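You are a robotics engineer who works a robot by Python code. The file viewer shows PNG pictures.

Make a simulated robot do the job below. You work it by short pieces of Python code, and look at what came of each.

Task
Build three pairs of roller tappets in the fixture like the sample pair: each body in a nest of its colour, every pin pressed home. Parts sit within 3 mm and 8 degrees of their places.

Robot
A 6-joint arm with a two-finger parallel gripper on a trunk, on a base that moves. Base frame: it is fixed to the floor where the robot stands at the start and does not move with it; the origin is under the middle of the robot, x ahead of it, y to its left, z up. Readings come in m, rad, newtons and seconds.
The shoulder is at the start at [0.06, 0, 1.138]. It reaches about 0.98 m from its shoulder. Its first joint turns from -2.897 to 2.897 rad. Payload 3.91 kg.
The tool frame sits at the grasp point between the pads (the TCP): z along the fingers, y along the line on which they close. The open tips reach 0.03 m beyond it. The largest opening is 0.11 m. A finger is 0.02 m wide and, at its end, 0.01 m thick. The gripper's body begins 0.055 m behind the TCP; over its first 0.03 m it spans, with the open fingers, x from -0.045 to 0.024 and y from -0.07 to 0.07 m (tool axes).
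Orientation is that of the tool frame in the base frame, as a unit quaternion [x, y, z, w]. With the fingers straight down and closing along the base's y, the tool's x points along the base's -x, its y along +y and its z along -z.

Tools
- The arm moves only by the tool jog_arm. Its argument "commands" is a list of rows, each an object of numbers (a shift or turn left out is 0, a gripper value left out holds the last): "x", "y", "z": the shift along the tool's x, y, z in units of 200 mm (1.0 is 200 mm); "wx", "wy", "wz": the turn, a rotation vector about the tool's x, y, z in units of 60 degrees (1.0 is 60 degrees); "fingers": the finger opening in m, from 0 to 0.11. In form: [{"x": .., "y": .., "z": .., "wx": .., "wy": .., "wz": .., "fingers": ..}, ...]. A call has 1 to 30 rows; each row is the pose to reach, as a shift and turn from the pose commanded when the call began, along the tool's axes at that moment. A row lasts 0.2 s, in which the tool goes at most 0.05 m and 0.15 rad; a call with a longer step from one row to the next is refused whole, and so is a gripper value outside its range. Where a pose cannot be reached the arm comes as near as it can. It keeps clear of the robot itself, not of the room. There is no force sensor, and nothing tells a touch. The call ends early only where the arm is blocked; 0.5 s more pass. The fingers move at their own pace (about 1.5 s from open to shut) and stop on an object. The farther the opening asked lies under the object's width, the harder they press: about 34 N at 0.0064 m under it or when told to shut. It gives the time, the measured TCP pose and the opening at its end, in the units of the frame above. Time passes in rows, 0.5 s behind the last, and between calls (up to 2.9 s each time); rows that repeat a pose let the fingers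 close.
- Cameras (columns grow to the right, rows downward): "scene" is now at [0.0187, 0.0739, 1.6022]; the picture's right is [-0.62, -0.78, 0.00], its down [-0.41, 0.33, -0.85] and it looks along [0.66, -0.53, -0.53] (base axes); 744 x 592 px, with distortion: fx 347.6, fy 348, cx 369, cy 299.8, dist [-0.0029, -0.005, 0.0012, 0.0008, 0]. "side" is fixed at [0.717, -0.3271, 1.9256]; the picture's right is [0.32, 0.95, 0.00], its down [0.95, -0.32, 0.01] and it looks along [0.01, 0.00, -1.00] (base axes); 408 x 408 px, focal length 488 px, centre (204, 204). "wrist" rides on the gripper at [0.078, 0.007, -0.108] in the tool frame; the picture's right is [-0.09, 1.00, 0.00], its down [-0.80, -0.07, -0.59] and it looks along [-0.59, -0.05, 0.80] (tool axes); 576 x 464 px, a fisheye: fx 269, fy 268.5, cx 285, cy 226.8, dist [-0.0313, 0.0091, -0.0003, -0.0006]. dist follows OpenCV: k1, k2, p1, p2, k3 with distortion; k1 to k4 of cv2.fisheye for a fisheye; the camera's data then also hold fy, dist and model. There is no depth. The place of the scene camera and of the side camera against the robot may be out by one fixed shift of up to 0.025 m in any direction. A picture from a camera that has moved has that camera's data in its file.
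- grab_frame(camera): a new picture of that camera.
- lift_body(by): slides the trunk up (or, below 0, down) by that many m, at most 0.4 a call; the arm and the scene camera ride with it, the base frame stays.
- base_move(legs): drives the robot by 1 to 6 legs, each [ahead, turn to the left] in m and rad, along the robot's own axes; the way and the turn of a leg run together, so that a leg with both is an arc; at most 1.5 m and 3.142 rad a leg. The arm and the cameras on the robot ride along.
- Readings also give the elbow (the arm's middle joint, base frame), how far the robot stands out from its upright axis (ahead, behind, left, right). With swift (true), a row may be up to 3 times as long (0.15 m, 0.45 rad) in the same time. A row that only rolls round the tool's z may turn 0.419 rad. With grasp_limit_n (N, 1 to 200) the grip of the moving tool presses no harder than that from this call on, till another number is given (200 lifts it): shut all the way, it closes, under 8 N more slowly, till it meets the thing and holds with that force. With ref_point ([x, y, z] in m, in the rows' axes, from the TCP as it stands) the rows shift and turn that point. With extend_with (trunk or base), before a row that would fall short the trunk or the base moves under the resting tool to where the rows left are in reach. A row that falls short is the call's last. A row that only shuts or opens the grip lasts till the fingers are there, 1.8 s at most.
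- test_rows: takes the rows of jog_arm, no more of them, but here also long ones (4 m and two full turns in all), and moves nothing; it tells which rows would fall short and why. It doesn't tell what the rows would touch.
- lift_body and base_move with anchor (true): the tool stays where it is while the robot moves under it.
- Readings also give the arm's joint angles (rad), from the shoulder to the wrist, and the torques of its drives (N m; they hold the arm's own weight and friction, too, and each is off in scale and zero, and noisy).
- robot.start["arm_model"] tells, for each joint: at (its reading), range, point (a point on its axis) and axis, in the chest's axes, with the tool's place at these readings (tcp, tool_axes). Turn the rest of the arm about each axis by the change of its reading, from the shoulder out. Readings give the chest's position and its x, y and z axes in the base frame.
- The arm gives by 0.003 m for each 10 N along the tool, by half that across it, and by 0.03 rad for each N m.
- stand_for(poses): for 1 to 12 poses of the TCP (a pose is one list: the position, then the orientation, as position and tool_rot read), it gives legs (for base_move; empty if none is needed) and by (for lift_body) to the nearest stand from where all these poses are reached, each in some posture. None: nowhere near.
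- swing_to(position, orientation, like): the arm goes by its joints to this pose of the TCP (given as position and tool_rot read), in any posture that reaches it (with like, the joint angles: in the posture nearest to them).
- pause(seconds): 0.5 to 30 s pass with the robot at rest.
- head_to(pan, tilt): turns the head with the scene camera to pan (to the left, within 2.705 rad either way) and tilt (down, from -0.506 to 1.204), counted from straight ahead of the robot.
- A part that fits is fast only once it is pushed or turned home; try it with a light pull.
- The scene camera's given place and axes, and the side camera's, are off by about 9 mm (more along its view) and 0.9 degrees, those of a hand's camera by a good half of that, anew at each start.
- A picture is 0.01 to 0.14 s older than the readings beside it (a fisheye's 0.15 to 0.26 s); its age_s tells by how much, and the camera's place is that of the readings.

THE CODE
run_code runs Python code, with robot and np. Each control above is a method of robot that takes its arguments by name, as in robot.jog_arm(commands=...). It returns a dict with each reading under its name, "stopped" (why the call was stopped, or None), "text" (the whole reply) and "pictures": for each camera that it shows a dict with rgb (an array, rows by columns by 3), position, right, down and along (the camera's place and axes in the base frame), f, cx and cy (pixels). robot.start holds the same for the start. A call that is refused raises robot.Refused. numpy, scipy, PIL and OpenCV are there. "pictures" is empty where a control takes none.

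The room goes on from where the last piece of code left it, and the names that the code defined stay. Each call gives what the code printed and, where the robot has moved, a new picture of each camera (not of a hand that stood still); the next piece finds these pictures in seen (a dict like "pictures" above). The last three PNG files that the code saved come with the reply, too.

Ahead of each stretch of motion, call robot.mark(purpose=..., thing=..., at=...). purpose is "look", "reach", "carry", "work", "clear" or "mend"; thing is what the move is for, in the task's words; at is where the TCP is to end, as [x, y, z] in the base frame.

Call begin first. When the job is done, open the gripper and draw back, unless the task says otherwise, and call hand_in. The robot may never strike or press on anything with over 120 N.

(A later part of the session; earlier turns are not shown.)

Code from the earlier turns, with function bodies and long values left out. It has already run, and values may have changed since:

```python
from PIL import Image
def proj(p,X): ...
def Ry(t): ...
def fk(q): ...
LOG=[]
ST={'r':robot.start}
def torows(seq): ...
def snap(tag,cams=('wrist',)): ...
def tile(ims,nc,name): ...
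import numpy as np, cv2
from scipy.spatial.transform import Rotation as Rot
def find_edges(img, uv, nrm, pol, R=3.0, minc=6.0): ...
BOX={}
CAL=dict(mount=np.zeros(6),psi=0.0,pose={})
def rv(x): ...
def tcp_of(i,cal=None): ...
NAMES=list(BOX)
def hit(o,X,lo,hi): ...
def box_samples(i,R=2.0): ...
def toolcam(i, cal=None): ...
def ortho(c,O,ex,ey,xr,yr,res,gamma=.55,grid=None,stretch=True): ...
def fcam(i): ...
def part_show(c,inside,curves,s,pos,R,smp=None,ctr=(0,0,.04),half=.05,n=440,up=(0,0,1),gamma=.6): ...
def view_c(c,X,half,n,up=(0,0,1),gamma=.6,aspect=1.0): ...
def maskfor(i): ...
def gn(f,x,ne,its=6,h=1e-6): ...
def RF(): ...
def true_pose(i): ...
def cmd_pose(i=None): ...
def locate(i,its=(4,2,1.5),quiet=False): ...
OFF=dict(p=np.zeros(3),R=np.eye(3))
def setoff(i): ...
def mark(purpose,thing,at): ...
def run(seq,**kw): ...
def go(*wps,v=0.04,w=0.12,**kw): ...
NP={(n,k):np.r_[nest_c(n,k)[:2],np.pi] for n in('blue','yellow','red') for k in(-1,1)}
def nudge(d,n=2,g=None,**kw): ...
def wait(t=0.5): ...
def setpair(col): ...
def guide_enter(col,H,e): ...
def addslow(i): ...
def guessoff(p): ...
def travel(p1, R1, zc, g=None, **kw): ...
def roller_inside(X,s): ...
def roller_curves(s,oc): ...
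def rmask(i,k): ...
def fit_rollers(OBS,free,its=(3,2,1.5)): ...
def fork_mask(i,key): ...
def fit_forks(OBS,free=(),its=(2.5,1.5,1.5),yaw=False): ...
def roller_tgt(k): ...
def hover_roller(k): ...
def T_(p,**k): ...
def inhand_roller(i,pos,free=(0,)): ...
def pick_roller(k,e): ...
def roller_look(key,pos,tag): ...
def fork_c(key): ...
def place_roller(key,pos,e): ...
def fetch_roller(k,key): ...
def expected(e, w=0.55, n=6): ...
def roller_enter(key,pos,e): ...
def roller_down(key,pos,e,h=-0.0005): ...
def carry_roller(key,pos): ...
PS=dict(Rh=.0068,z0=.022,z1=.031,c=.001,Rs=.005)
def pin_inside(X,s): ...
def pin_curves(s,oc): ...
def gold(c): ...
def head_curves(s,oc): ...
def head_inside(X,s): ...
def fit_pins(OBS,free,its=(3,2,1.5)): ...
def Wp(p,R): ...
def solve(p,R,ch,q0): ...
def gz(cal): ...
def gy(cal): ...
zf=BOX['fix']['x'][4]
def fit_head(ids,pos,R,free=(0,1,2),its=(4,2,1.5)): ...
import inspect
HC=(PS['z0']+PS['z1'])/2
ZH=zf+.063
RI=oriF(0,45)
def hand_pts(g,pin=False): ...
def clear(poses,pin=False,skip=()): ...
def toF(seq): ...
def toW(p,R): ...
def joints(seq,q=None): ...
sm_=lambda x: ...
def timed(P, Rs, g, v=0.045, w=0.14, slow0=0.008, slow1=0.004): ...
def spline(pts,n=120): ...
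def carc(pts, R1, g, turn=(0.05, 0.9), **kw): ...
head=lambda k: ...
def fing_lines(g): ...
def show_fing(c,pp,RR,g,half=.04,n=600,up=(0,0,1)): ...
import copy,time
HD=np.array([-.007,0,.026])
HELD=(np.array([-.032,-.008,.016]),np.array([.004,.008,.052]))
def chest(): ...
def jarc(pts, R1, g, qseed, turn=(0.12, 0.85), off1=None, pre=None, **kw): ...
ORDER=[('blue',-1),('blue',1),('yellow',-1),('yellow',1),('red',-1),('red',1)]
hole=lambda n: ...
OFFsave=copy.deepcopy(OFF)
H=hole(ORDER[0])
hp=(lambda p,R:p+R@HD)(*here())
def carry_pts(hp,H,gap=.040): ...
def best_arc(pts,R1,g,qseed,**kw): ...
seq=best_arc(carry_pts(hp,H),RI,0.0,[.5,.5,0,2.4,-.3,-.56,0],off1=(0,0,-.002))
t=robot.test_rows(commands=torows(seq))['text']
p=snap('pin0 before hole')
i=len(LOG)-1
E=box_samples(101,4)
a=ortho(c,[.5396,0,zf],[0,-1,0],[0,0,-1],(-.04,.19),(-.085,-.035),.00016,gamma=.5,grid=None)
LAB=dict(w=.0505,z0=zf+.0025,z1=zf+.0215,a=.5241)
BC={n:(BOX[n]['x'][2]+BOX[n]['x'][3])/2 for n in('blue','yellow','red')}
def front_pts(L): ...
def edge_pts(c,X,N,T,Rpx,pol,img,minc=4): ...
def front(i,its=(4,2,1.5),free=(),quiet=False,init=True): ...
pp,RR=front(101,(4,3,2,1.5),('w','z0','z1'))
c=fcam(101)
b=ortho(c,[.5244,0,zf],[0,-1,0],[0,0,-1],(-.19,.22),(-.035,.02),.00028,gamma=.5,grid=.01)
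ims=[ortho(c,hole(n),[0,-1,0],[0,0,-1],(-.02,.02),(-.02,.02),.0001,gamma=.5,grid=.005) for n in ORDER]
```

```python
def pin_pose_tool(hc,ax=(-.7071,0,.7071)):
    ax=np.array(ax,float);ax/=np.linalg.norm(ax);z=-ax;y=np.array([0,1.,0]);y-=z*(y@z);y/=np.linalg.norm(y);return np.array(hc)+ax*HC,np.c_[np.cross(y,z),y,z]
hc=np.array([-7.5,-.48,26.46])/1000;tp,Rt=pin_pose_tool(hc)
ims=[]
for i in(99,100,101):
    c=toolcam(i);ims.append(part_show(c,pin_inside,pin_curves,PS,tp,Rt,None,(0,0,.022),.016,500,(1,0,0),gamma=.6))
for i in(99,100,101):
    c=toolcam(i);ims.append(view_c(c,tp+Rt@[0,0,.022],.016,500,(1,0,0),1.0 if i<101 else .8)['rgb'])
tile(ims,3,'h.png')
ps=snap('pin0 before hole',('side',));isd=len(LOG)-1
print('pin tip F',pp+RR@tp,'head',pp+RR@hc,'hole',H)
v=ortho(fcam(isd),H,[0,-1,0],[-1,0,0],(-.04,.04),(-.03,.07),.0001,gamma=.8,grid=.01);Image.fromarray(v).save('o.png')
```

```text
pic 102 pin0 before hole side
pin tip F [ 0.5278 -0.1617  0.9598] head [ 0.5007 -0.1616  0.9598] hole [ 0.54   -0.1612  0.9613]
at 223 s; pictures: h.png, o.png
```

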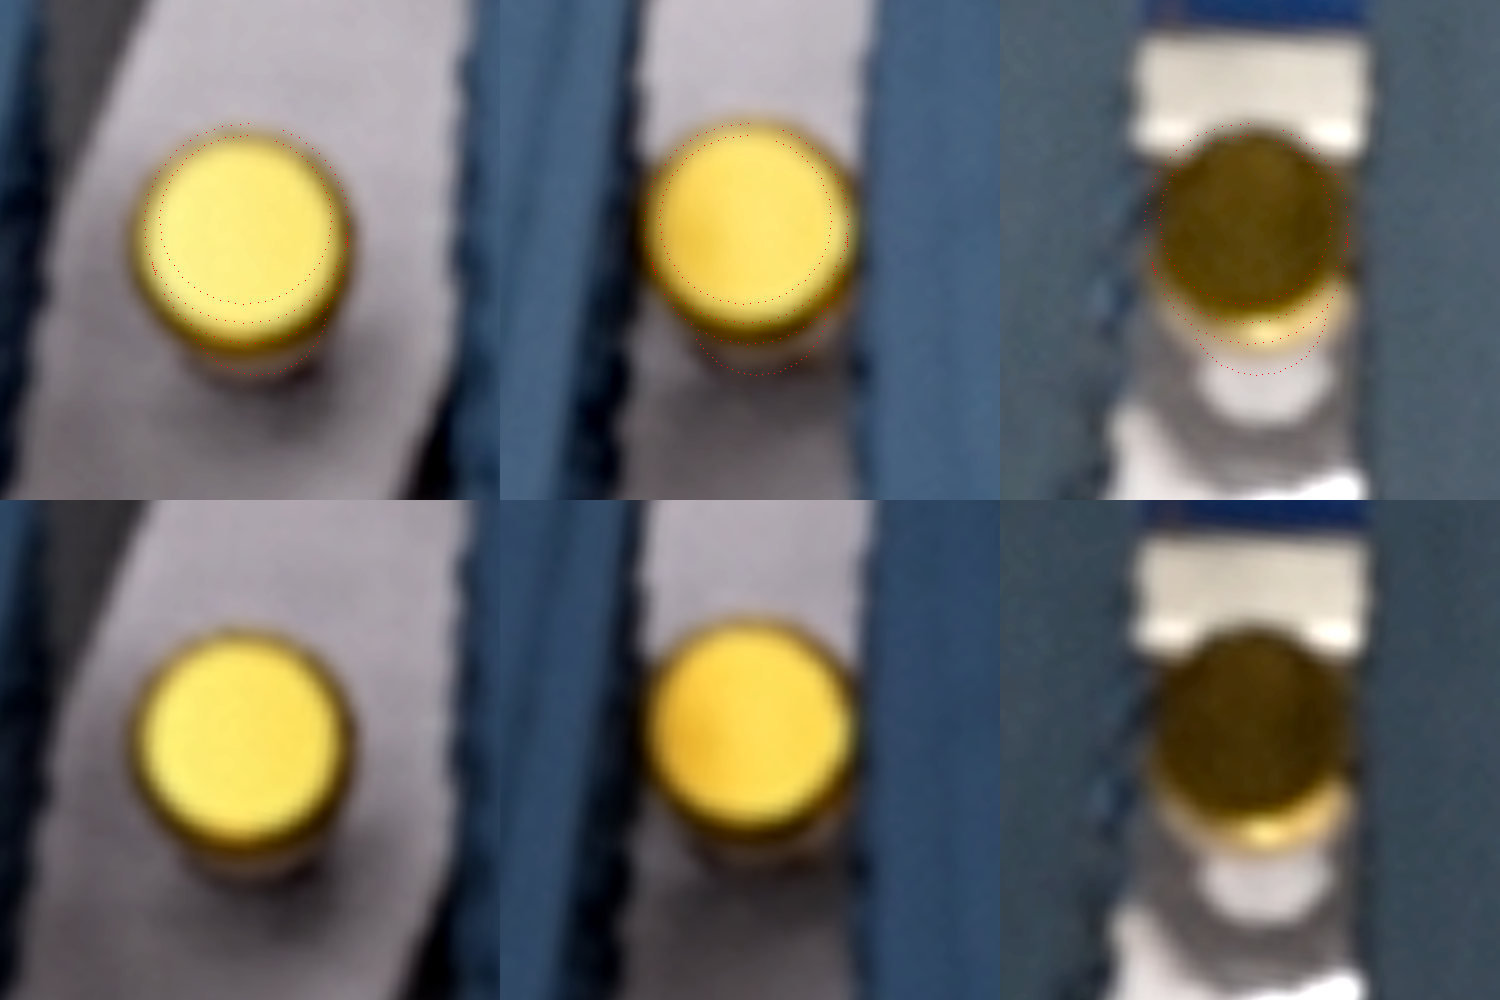

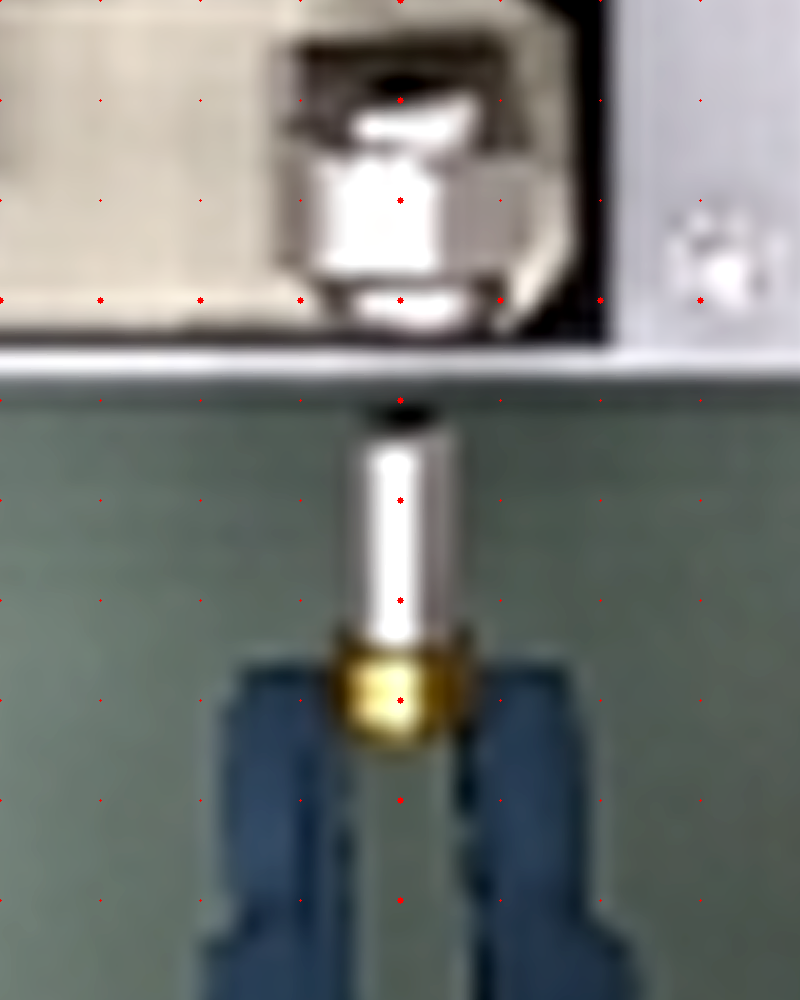

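```python
hc=np.array([-7.5,-.2,26.46])/1000;tp,Rt=pin_pose_tool(hc)
setoff(101)
e=H-(pp+RR@tp);print(e)
pc,Rc=cmd_pose()
d=np.array([e[0]-.002,e[1],e[2]-.0003])
go(T_(pc+d*[.6,1,1]),T_(pc+d*[.9,1,1]),T_(pc+d))
def flook(tag,held=HELD,quiet=False):
    wait();p=snap(tag);p['held']=held;p['tq']=np.array(ST['r']['joint torques']);i=len(LOG)-1;pp,RR=front(i,quiet=quiet);setoff(i);return i,pp,RR
i,pp,RR=flook('pin0 at mouth')
print('tip-hole mm',np.round((pp+RR@tp-H)*1000,2))
ims=[ortho(fcam(i),hole(n),[0,-1,0],[0,0,-1],(-.02,.02),(-.02,.02),.00008,gamma=.6,grid=.005) for n in ORDER[:2]]
tile(ims,2,'h.png')
```

```text
[0.0122 0.0002 0.0015]
t 223.9 tcp(T) [ 0.4872 -0.1612  0.9748] err mm [ 0.2  0.1 -3.1] rot err deg [ 0.21 -0.06 -0.12] grip 0.0122 stopped None q [0.773, 0.527, 0.0, 2.334, -0.63, -0.543, 0.227] tq [-0.68, -24.86, 0.03, -4.5, 0.16, -1.09, 0.0]
pic 103 pin0 at mouth wrist
front 103 n 155 med [-0.01, 0.04, -0.03, 0.07] mad 0.09 tcp [ 0.4878 -0.1592  0.9743] true-cmd [ 0.98  1.84 -3.59] deg [-0.24 -0.05 -0.09] true-read [ 1.   0.3 -0.7 -0.5  0.  -0.4] sd [0.29 0.19 0.17 1.18 2.53 1.49]
tip-hole mm [-1.06  1.67 -0.35]
at 224 s; pictures: scene, wrist, side, h.png
```

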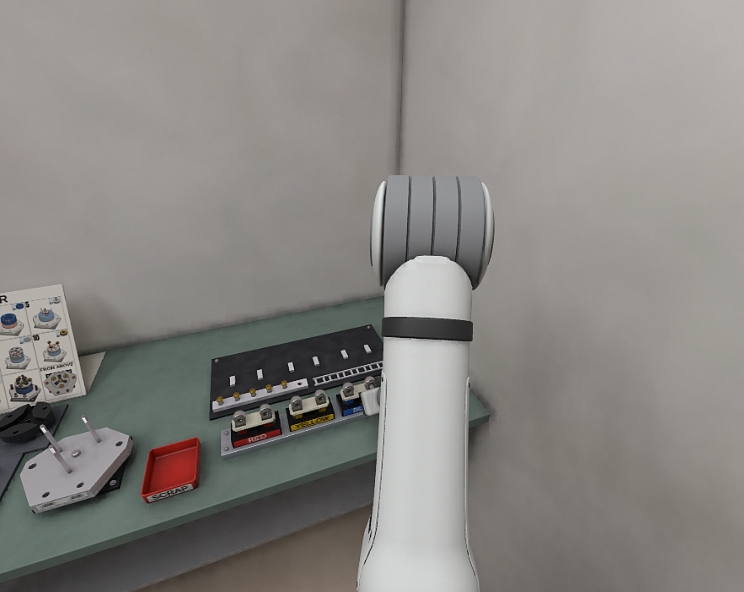

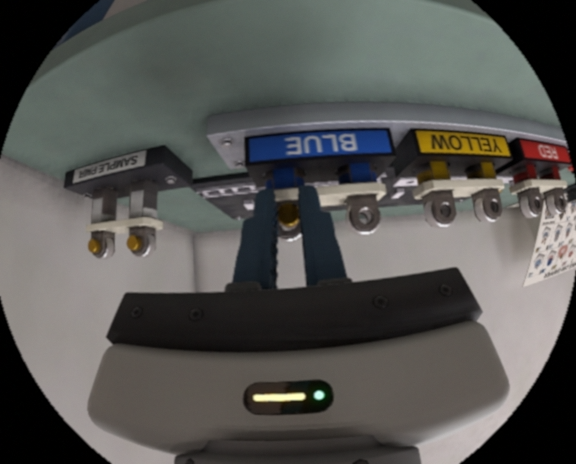

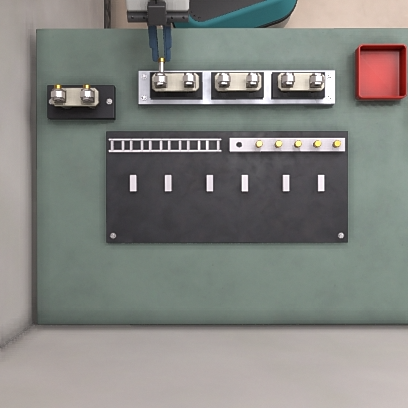

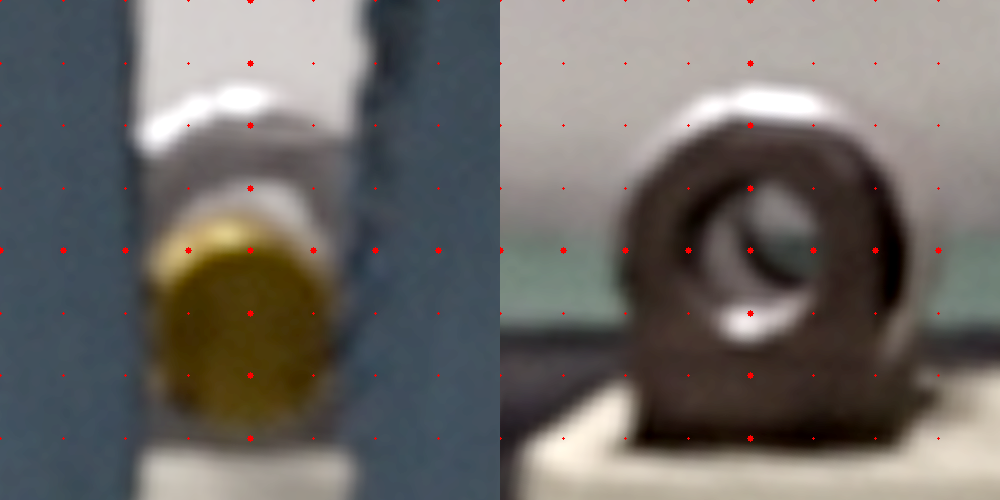

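```python
nudge([0.0002,-.0016,.0002],n=1)
i,pp,RR=flook('pin0 at mouth 2')
print('tip-hole mm',np.round((pp+RR@tp-H)*1000,2))
ims=[ortho(fcam(i),hole(n),[0,-1,0],[0,0,-1],(-.02,.02),(-.02,.02),.00008,gamma=.6,grid=.005) for n in ORDER[:2]]
tile(ims,2,'h.png')
```

```text
t 224.8 tcp(T) [ 0.4882 -0.1605  0.9748] err mm [ 0.9  2.3 -3.3] rot err deg [ 0.21 -0.06 -0.12] grip 0.0122 stopped None q [0.777, 0.529, 0.0, 2.33, -0.635, -0.541, 0.23] tq [-0.33, -24.09, 0.06, -4.52, 0.21, -1.15, -0.03]
pic 104 pin0 at mouth 2 wrist
front 104 n 152 med [0.01, 0.05, 0.01, -0.01] mad 0.11 tcp [ 0.4886 -0.1606  0.9741] true-cmd [ 1.59  2.03 -4.01] deg [-0.23  0.07 -0.08] true-read [ 0.4 -0.5 -0.3 -0.5 -0.5 -1.2] sd [0.29 0.19 0.17 1.18 2.52 1.48]
tip-hole mm [-0.28  0.28 -0.67]
at 225 s; pictures: scene, wrist, side, h.png
```

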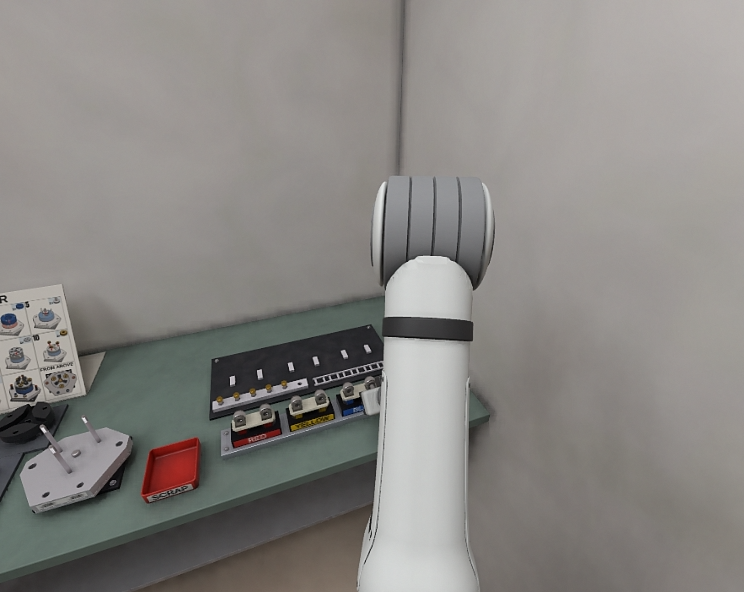

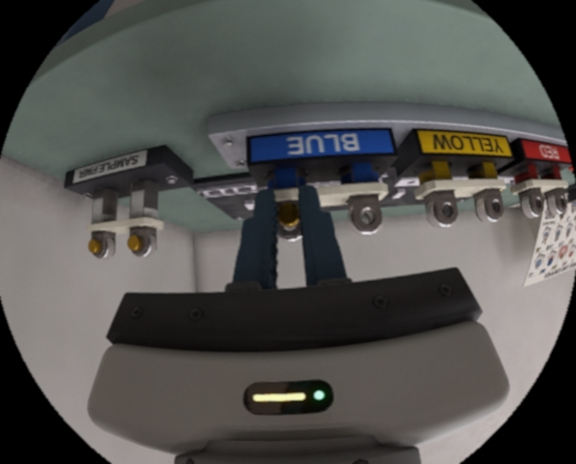

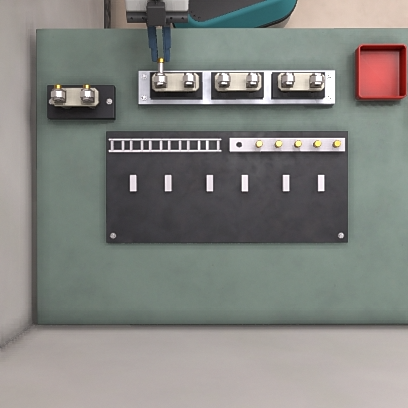

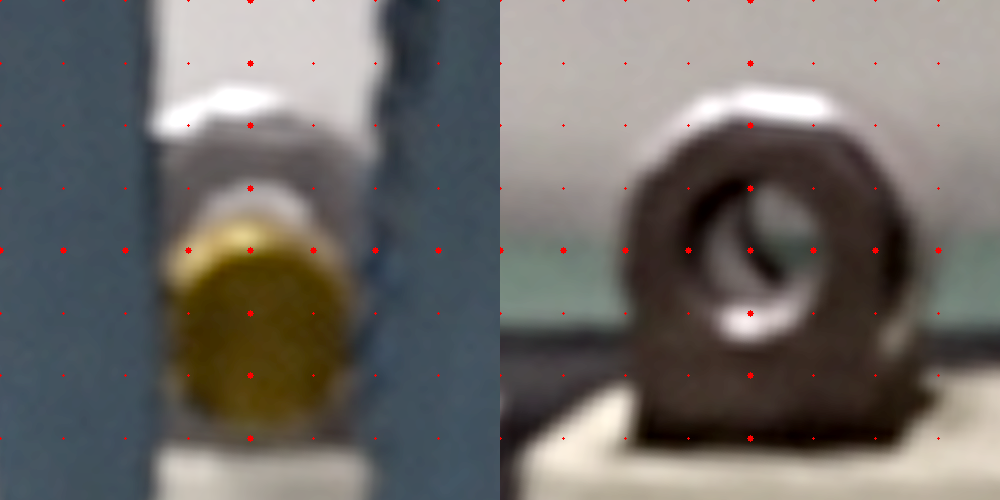

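```python
def jac(q,pt):
    p0,R0,_=fk(q);J=[]
    for j in range(7):
        y=np.array(q,float);y[j]+=1e-6;p,R,_=fk(y);J.append((p+R@pt-p0-R0@pt)/1e-6)
    return np.array(J)
def force(tq0,r=None):
    r=r or ST['r'];J=jac(np.array(r['joint angles']),HD);w=1/np.array([.35,.4,9,.2,.08,.08,.05]);dt=np.array(r['joint torques'])-tq0
    F=np.linalg.lstsq(J*w[:,None],dt*w,rcond=None)[0];return np.round(RF().T@F,1)
TQ0=np.mean([LOG[j]['tq'] for j in(103,104)],0)
mark('work','pin',H-[.0045,0,0]-RI@HD)
pc,Rc=cmd_pose();lat=np.array([0,-.0005,.0004])
go(*[T_(pc+lat+[x,0,0]) for x in(.001,.003,.006,.009,.012)])
print('F',force(TQ0))
i,pp,RR=flook('pin0 half in')
print('tip-hole mm',np.round((pp+RR@tp-H)*1000,2),'F',force(TQ0))
ims=[ortho(fcam(i),hole(n),[0,-1,0],[0,0,-1],(-.02,.02),(-.02,.02),.00008,gamma=.6,grid=.005) for n in ORDER[:2]]
ims.append(part_show(toolcam(i),pin_inside,pin_curves,PS,tp,Rt,None,(0,0,.022),.016,500,(1,0,0),gamma=.6))
tile(ims,3,'h.png')
```

```text
t 226.7 tcp(T) [ 0.4981 -0.1618  0.9749] err mm [-1.1  1.5 -3.6] rot err deg [ 0.21 -0.06 -0.12] grip 0.0122 stopped None q [0.766, 0.538, 0.0, 2.3, -0.641, -0.524, 0.248] tq [-1.09, -25.43, -0.01, -5.11, 0.31, -1.35, -0.07]
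F [ 1.6  0.1 -0.1]
pic 105 pin0 half in wrist
front 105 n 144 med [-0.02, 0.05, 0.05, 0.02] mad 0.10 tcp [ 0.4991 -0.1613  0.9751] true-cmd [ 0.05  1.81 -3.41] deg [-0.27  0.01 -0.13] true-read [ 0.9  0.   0.2 -1.  -0.2  0.1] sd [0.28 0.18 0.15 1.2  2.49 1.44]
tip-hole mm [10.2  -0.5   0.39] F [ 2.1  0.4 -0.7]
at 227 s; pictures: scene, wrist, side, h.png
```

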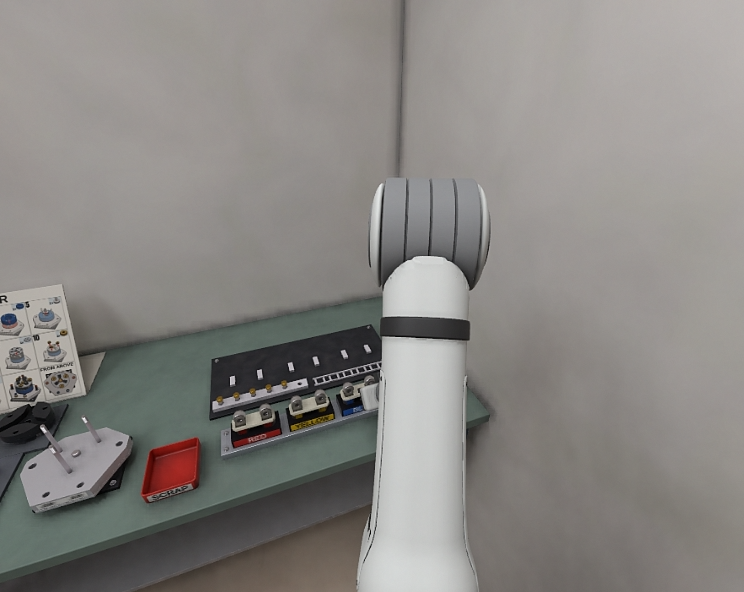

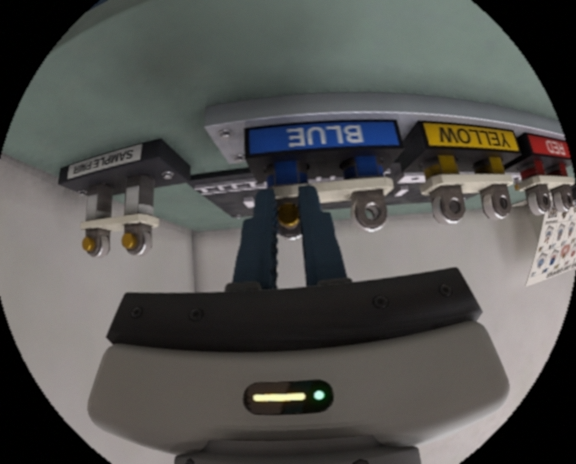

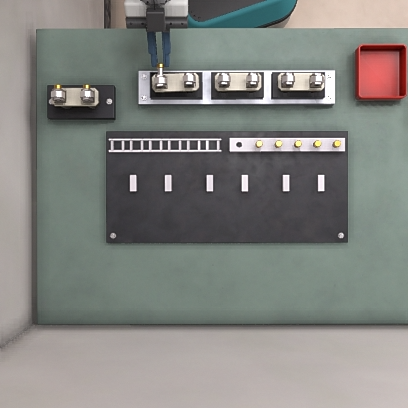

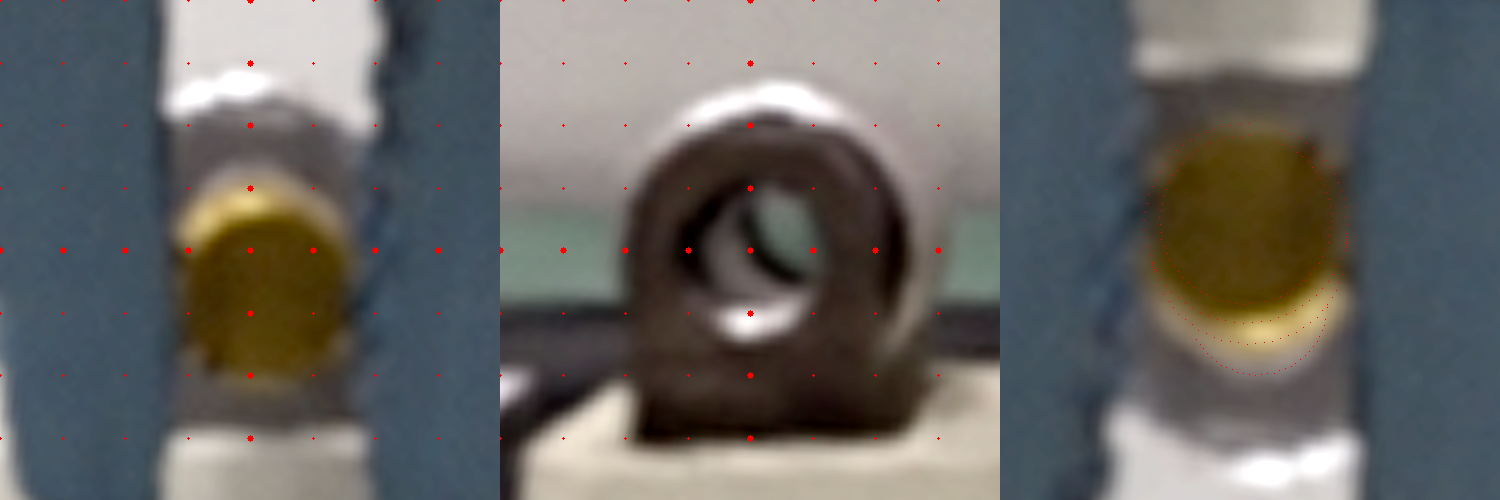

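```python
ps=snap('pin0 half in',('side',));isd2=len(LOG)-1
ims=[ortho(fcam(j),H,[0,-1,0],[-1,0,0],(-.08,.025),(-.04,.04),.00015,gamma=.8,grid=.01) for j in(isd,isd2)]
tile(ims,2,'o.png')
ims=[ortho(fcam(j),H,[0,-1,0],[0,0,-1],(-.08,.025),(-.02,.05),.00015,gamma=.6,grid=.005) for j in(104,105)]
tile(ims,2,'h.png')
```

```text
pic 106 pin0 half in side
at 227 s; pictures: o.png, h.png
```

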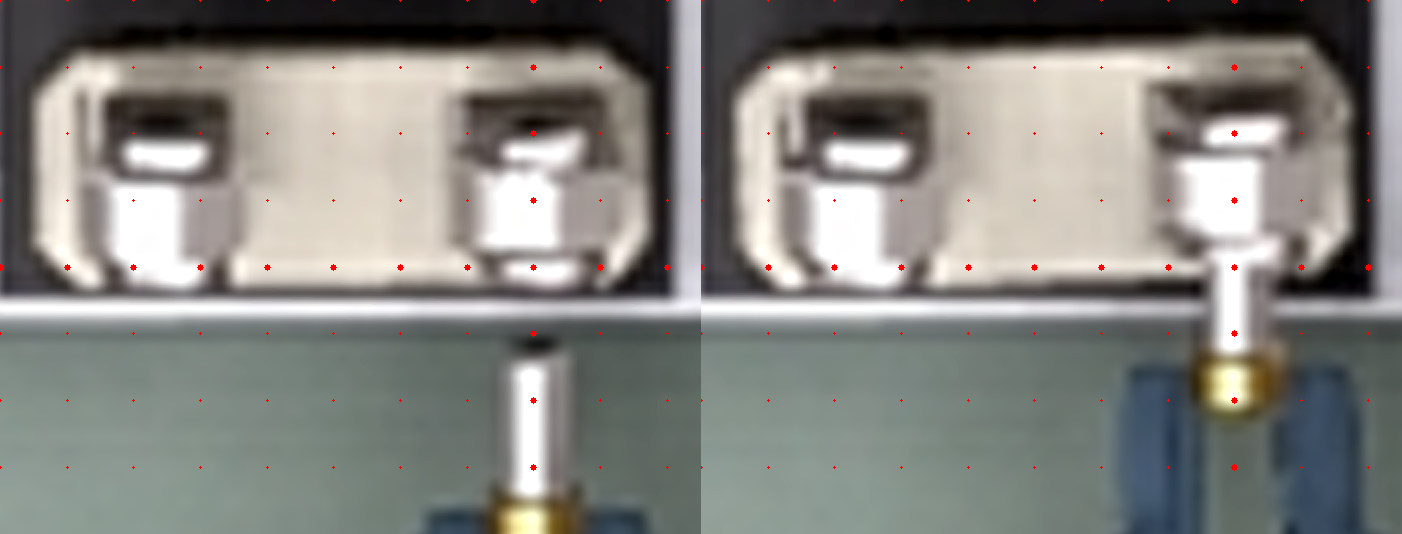

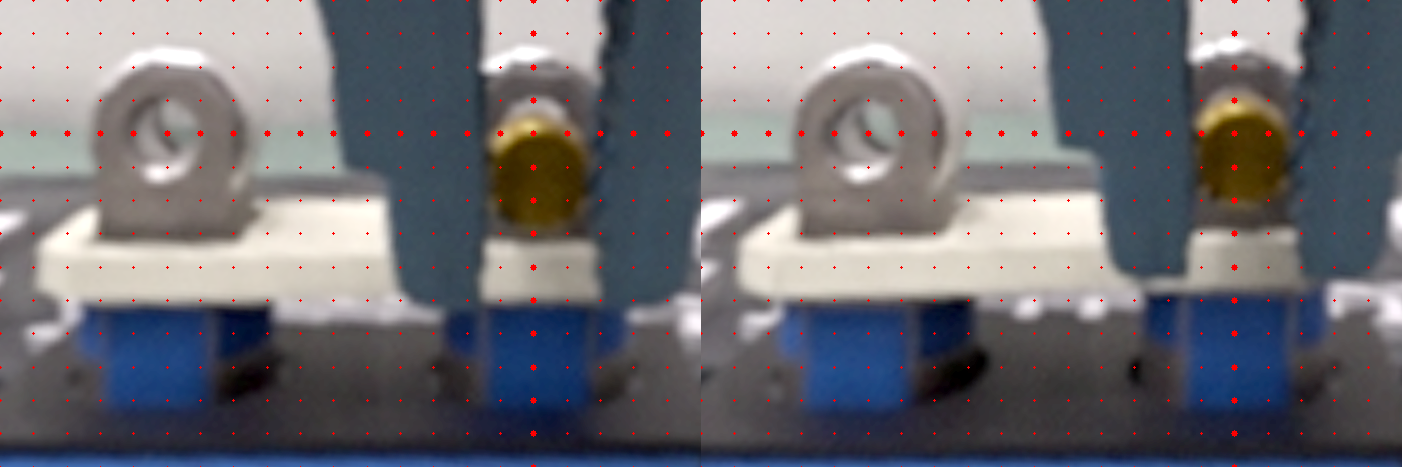

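```python
def push(steps,pitch=0,pivot=None,slope=0,lat=(0,0)):
    # advance along the pin by the listed distances; pitch (deg, tip down) is taken up over the first rows about the pivot (tool coords)
    pc,Rc=cmd_pose();pivot=tp if pivot is None else pivot;W_=[]
    for j,x in enumerate(steps):
        s=min(1,(j+1)/2);R=Ry(np.radians(pitch*s))@Rc;P=pc+Rc@pivot+[x,lat[0]*s,lat[1]*s-x*np.tan(np.radians(slope))]
        W_.append(dict(T_(P-R@pivot),R=RF()@R))
    return go(*W_)
print(Ry(np.radians(1.5))@[1,0,0])
push((.0015,.004,.007,.010,.012),pitch=1.5,slope=2)
print('F',force(TQ0))
i,pp,RR=flook('pin0 3/4 in')
print('tip-hole mm',np.round((pp+RR@tp-H)*1000,2),'F',force(TQ0))
def check_pics(i,H,tp,Rt):
    ps=snap('check',('side',));j=len(LOG)-1
    ims=[ortho(fcam(i),H,[0,-1,0],[0,0,-1],(-.02,.02),(-.02,.02),.00008,gamma=.6,grid=.005),part_show(toolcam(i),pin_inside,pin_curves,PS,tp,Rt,None,(0,0,.022),.016,500,(1,0,0),gamma=.6),
         ortho(fcam(j),H,[0,-1,0],[-1,0,0],(-.03,.03),(-.035,.025),.00012,gamma=.8,grid=.01)[:500,:500]]
    tile(ims,3,'h.png');return j
check_pics(i,H,tp,Rt)
```

```text
[ 0.9997  0.     -0.0262]
t 228.3 tcp(T) [ 0.5068 -0.1626  0.9771] err mm [-4.8  0.7 -2.3] rot err deg [ 0.13  0.42 -0.21] grip 0.0122 stopped None q [0.75, 0.538, 0.0, 2.26, -0.691, -0.456, 0.316] tq [-3.03, -26.28, 0.17, -8.5, 0.26, -3.22, -0.03]
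F [10.   2.8  1. ]
pic 107 pin0 3/4 in wrist
front 107 n 139 med [-0.03, 0.04, 0.02, -0.04] mad 0.09 tcp [ 0.5081 -0.1612  0.9763] true-cmd [-3.3   1.94 -3.09] deg [-0.16  0.44  0.01] true-read [ 0.8  0.  -0.4  0.7 -0.3 -2. ] sd [0.27 0.17 0.15 1.23 2.47 1.34]
tip-hole mm [18.74 -0.22 -0.1 ] F [8.6 2.6 2.4]
pic 108 check side
at 229 s; pictures: scene, wrist, side, h.png
```

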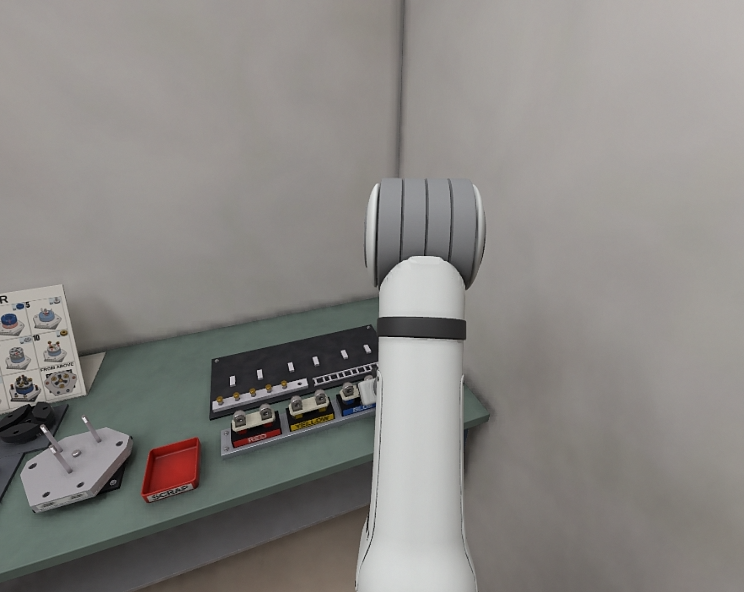

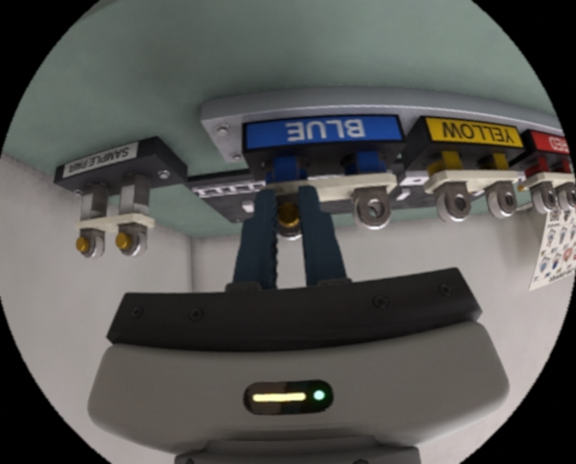

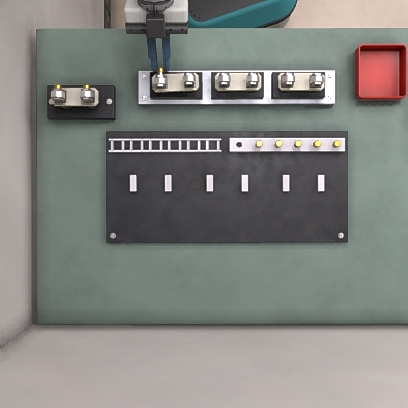

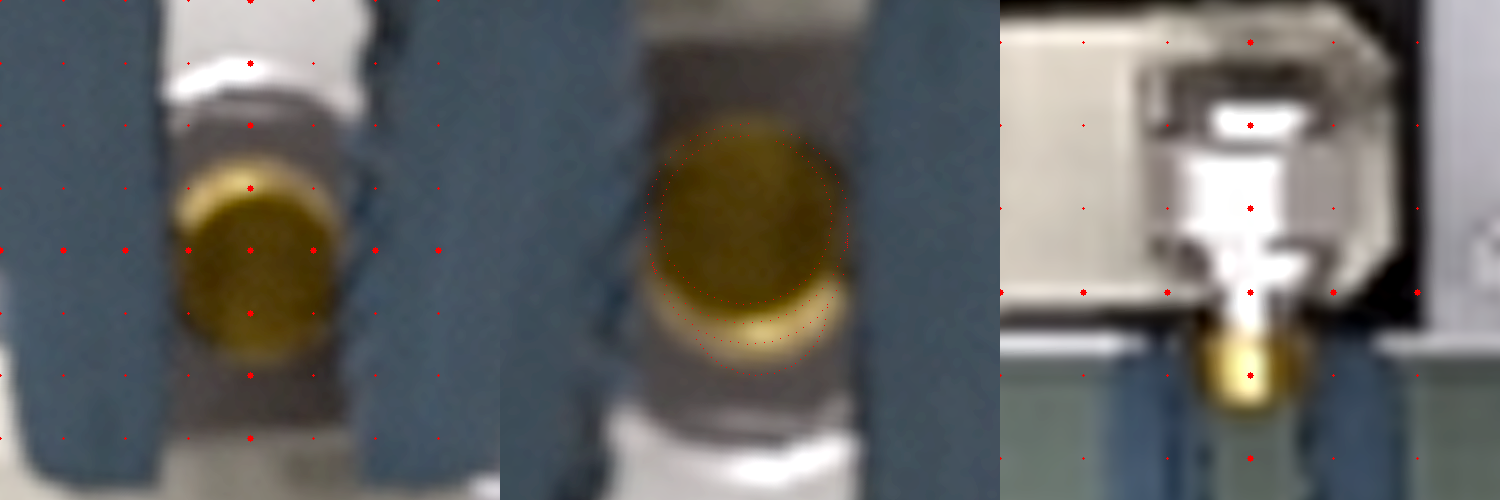

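```python
push((.002,.004,.005),slope=14,lat=(-.0003,-.0002))
print('F',force(TQ0))
i,pp,RR=flook('pin0 press 1')
print('tip-hole mm',np.round((pp+RR@tp-H)*1000,2),'F',force(TQ0),'grip',ST['r']['grip_width'])
check_pics(i,H,tp,Rt)
```

```text
t 229.6 tcp(T) [ 0.5138 -0.1618  0.9769] err mm [-2.8  1.8 -1.1] rot err deg [ 0.07  0.44 -0.06] grip 0.0122 stopped None q [0.744, 0.546, 0.0, 2.244, -0.691, -0.449, 0.323] tq [-3.44, -25.68, 0.05, -9.23, 0.4, -3.35, -0.06]
F [13.   2.4 -1. ]
pic 109 pin0 press 1 wrist
front 109 n 135 med [-0.05, 0.08, 0.06, -0.04] mad 0.11 tcp [ 0.514  -0.1612  0.9764] true-cmd [-2.4   2.24 -1.58] deg [-0.15  0.45  0.06] true-read [ 0.8  0.6 -1.  -0.2 -0.4 -1.2] sd [0.27 0.16 0.15 1.25 2.46 1.31]
tip-hole mm [24.63 -0.18 -0.05] F [10.8  2.2  1.2] grip 0.0122
pic 110 check side
at 230 s; pictures: scene, wrist, side, h.png
```

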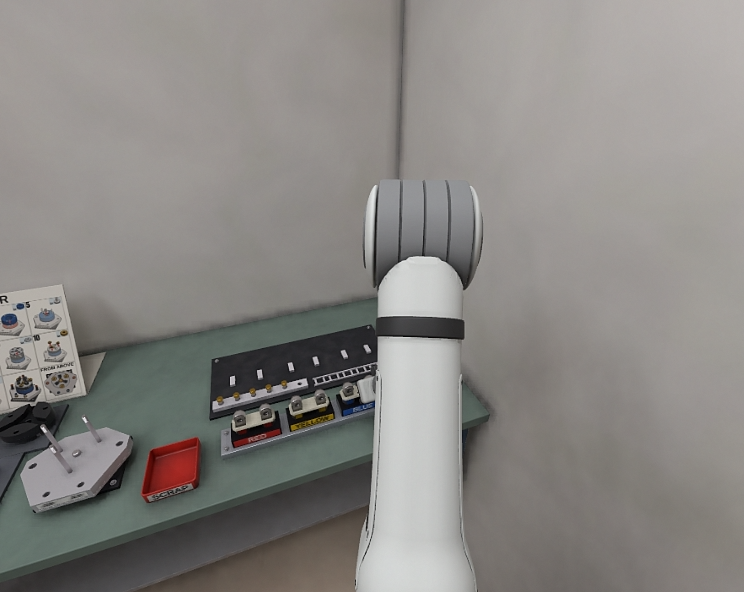

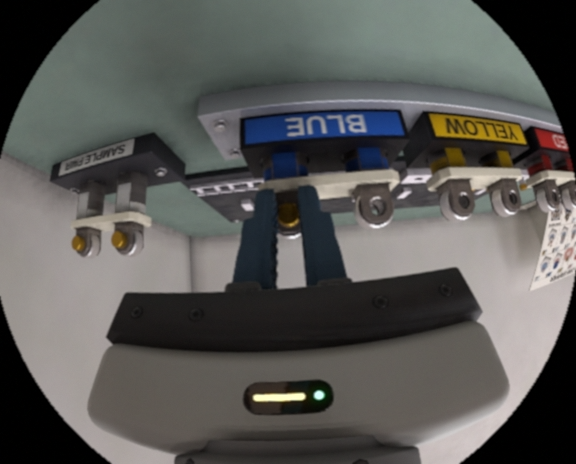

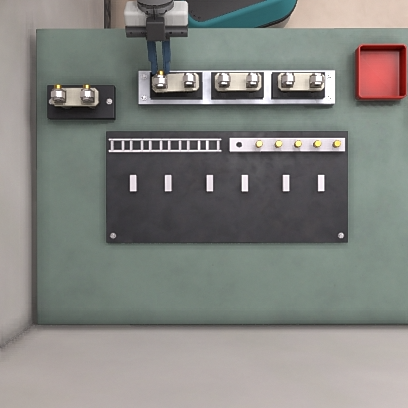

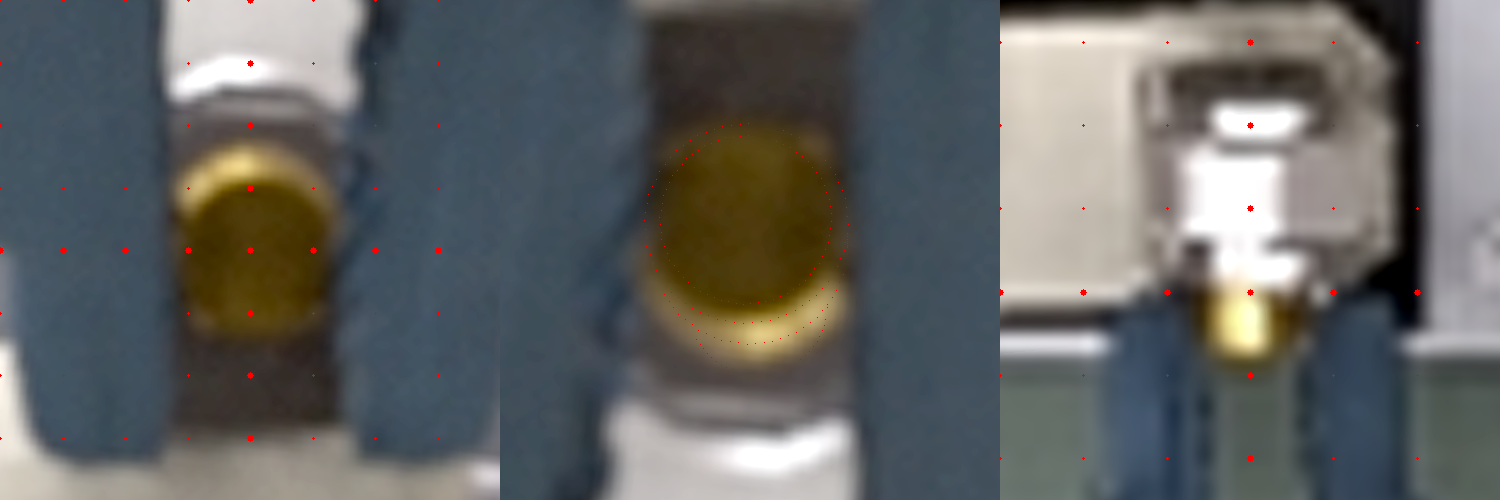

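```python
push((.002,.004,.005),slope=12,lat=(-.0003,0))
print('F',force(TQ0))
i,pp,RR=flook('pin0 press 2')
print('tip-hole mm',np.round((pp+RR@tp-H)*1000,2),'F',force(TQ0),'grip',ST['r']['grip_width'])
check_pics(i,H,tp,Rt)
```

```text
t 230.8 tcp(T) [ 0.514  -0.1618  0.9772] err mm [-7.5  2.1  0.3] rot err deg [-0.22  0.61 -0.21] grip 0.0122 stopped None q [0.744, 0.548, 0.0, 2.238, -0.707, -0.442, 0.339] tq [-2.61, -25.67, 0.0, -12.15, 0.63, -4.38, -0.04]
F [19.5  0.9 -1.6]
pic 111 pin0 press 2 wrist
front 111 n 135 med [-0.08, 0.07, 0.05, -0.02] mad 0.10 tcp [ 0.5143 -0.1613  0.9766] true-cmd [-7.15  2.48 -0.31] deg [-0.09  0.6   0.14] true-read [ 0.  -0.1  0.   0.7 -0.7 -0.6] sd [0.27 0.16 0.15 1.25 2.45 1.31]
tip-hole mm [24.84 -0.15  0.04] F [17.4  1.1  0.2] grip 0.0122
pic 112 check side
at 231 s; pictures: scene, wrist, side, h.png
```

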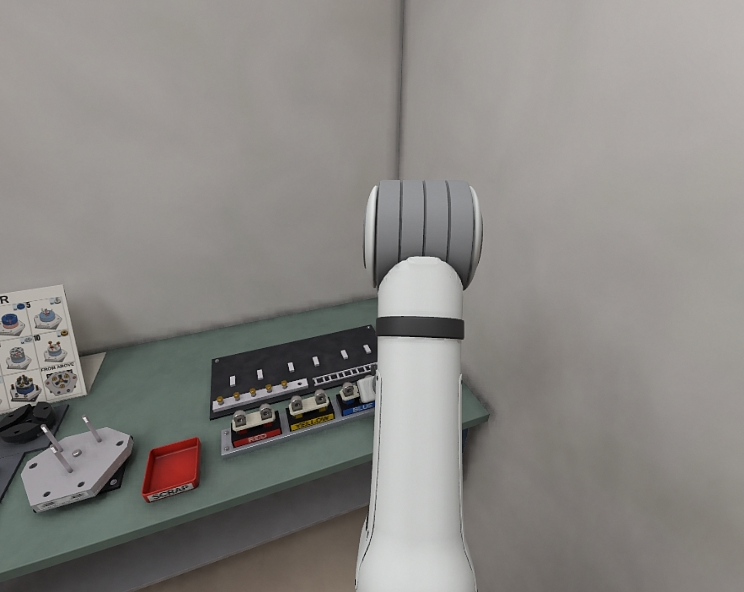

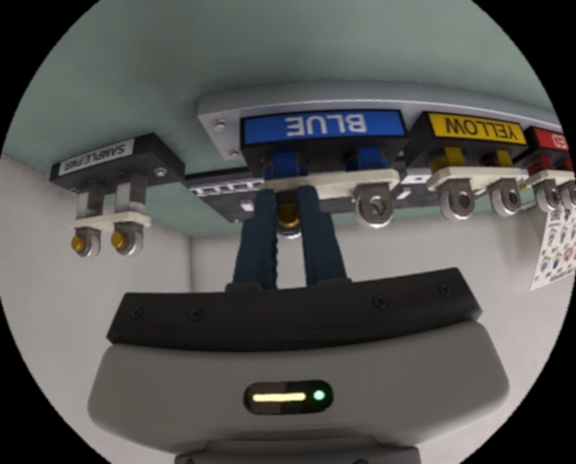

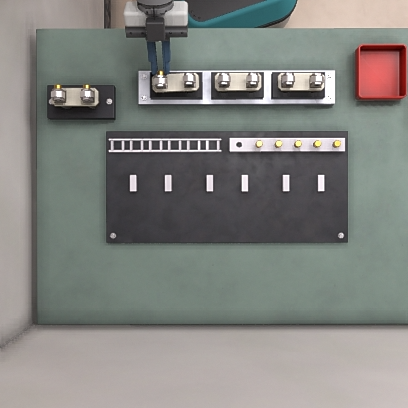

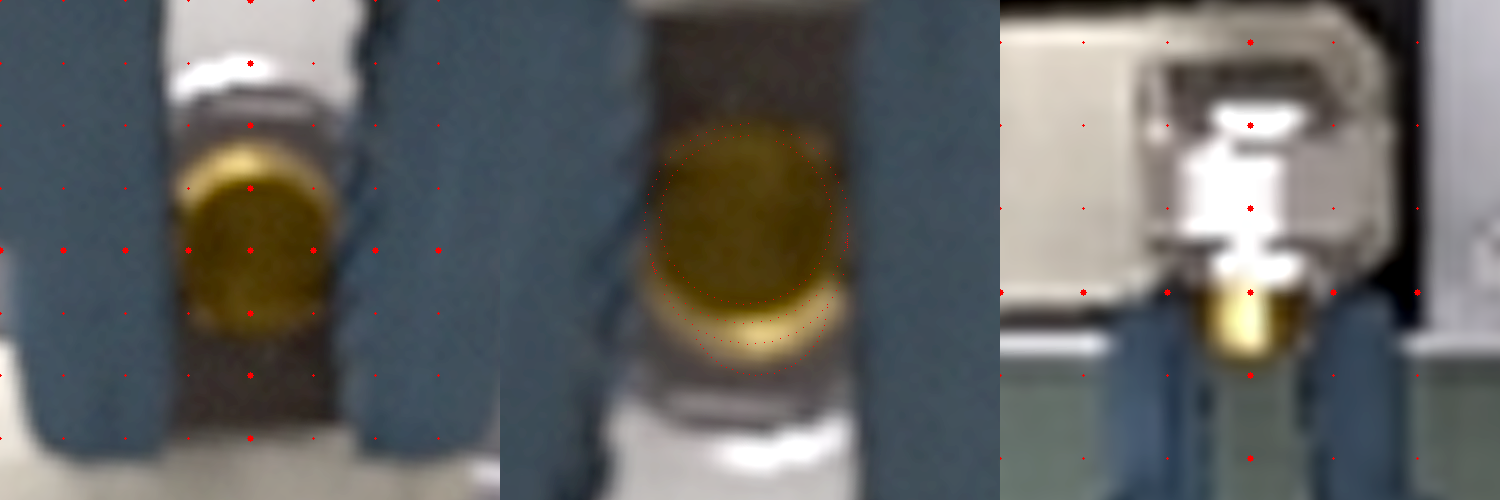

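```python
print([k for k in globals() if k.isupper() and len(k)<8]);print(NP)
c=fcam(112)
ims=[ortho(c,[.58,l,ZH+.001],[0,-1,0],[-1,0,0],(-.025,.025),(-.03,.04),.00012,gamma=1,grid=.005) for l in(-.3615,-.3055)]
ims.append(ortho(c,[.5504,H[1],ZH],[0,-1,0],[-1,0,0],(-.025,.025),(-.03,.04),.00012,gamma=1,grid=.005))
tile(ims,3,'o.png')
```

```text
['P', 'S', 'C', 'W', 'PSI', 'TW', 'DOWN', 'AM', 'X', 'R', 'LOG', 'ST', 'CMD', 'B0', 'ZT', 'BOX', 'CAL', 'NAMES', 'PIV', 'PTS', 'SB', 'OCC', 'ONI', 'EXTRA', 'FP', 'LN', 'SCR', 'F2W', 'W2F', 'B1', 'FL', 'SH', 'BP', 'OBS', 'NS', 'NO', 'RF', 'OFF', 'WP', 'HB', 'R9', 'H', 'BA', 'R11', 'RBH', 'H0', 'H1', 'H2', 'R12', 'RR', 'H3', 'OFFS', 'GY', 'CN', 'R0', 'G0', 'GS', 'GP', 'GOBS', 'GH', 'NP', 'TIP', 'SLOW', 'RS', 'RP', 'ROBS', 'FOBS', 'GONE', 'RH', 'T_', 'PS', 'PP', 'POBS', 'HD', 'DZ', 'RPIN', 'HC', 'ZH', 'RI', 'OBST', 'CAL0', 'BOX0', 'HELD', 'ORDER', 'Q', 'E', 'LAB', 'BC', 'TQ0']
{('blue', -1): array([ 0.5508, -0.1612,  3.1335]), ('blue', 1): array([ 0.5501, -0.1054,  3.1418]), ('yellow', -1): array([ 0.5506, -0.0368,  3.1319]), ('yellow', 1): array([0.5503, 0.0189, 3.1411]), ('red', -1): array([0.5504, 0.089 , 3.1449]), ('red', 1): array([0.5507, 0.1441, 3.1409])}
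at 231 s; pictures: o.png
```

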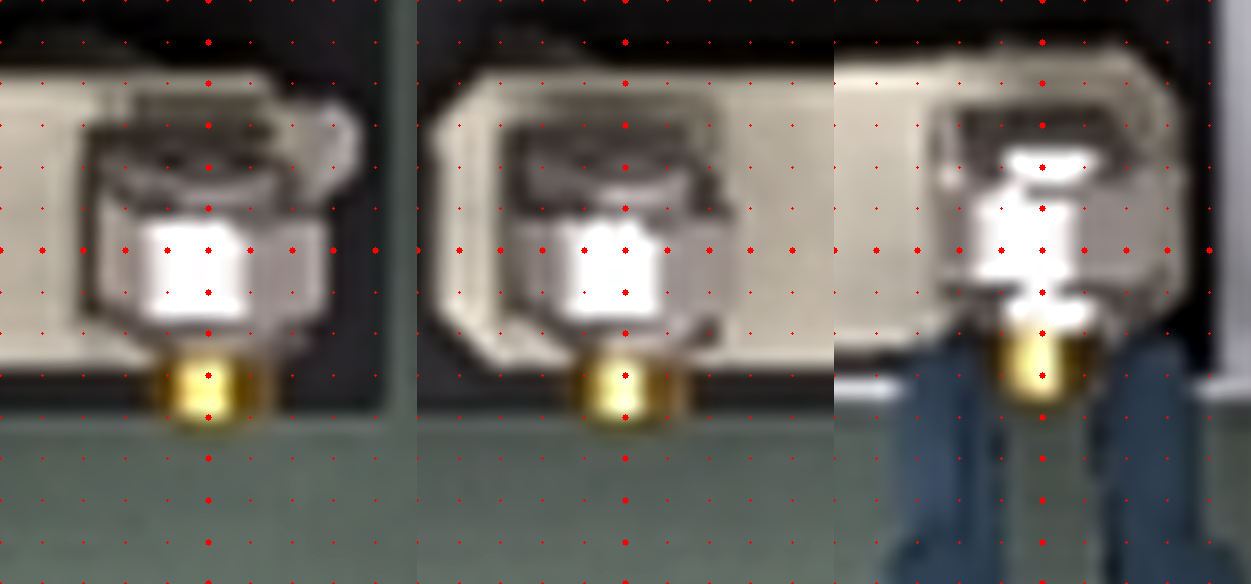

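```python
push((-.003,-.007,-.011,-.014,-.017),pitch=-2.5,slope=9,lat=(.001,0.0))
print('F',force(TQ0))
i,pp,RR=flook('pin0 pull')
print('tip-hole mm',np.round((pp+RR@tp-H)*1000,2),'F',force(TQ0),'grip',ST['r']['grip_width'])
check_pics(i,H,tp,Rt)
```

```text
t 232.7 tcp(T) [ 0.5055 -0.1619  0.9743] err mm [ 1.5  1.  -3.1] rot err deg [-0.32 -0.28 -0.31] grip 0.0122 stopped None q [0.764, 0.553, 0.0, 2.288, -0.639, -0.548, 0.246] tq [0.11, -24.26, 0.12, -3.12, 0.01, -0.34, -0.03]
F [-2.4 -0.2 -1.8]
pic 113 pin0 pull wrist
front 113 n 139 med [-0.06, 0.07, 0.12, -0.03] mad 0.12 tcp [ 0.5072 -0.1613  0.974 ] true-cmd [ 3.33  1.44 -3.4 ] deg [-0.05 -0.24  0.28] true-read [ 1.6 -0.4 -0.5 -0.1 -0.8 -2.9] sd [0.27 0.16 0.14 1.18 2.51 1.37]
tip-hole mm [18.54 -0.05  0.38] F [-3.  -0.4 -1. ] grip 0.0122
pic 114 check side
at 233 s; pictures: scene, wrist, side, h.png
```

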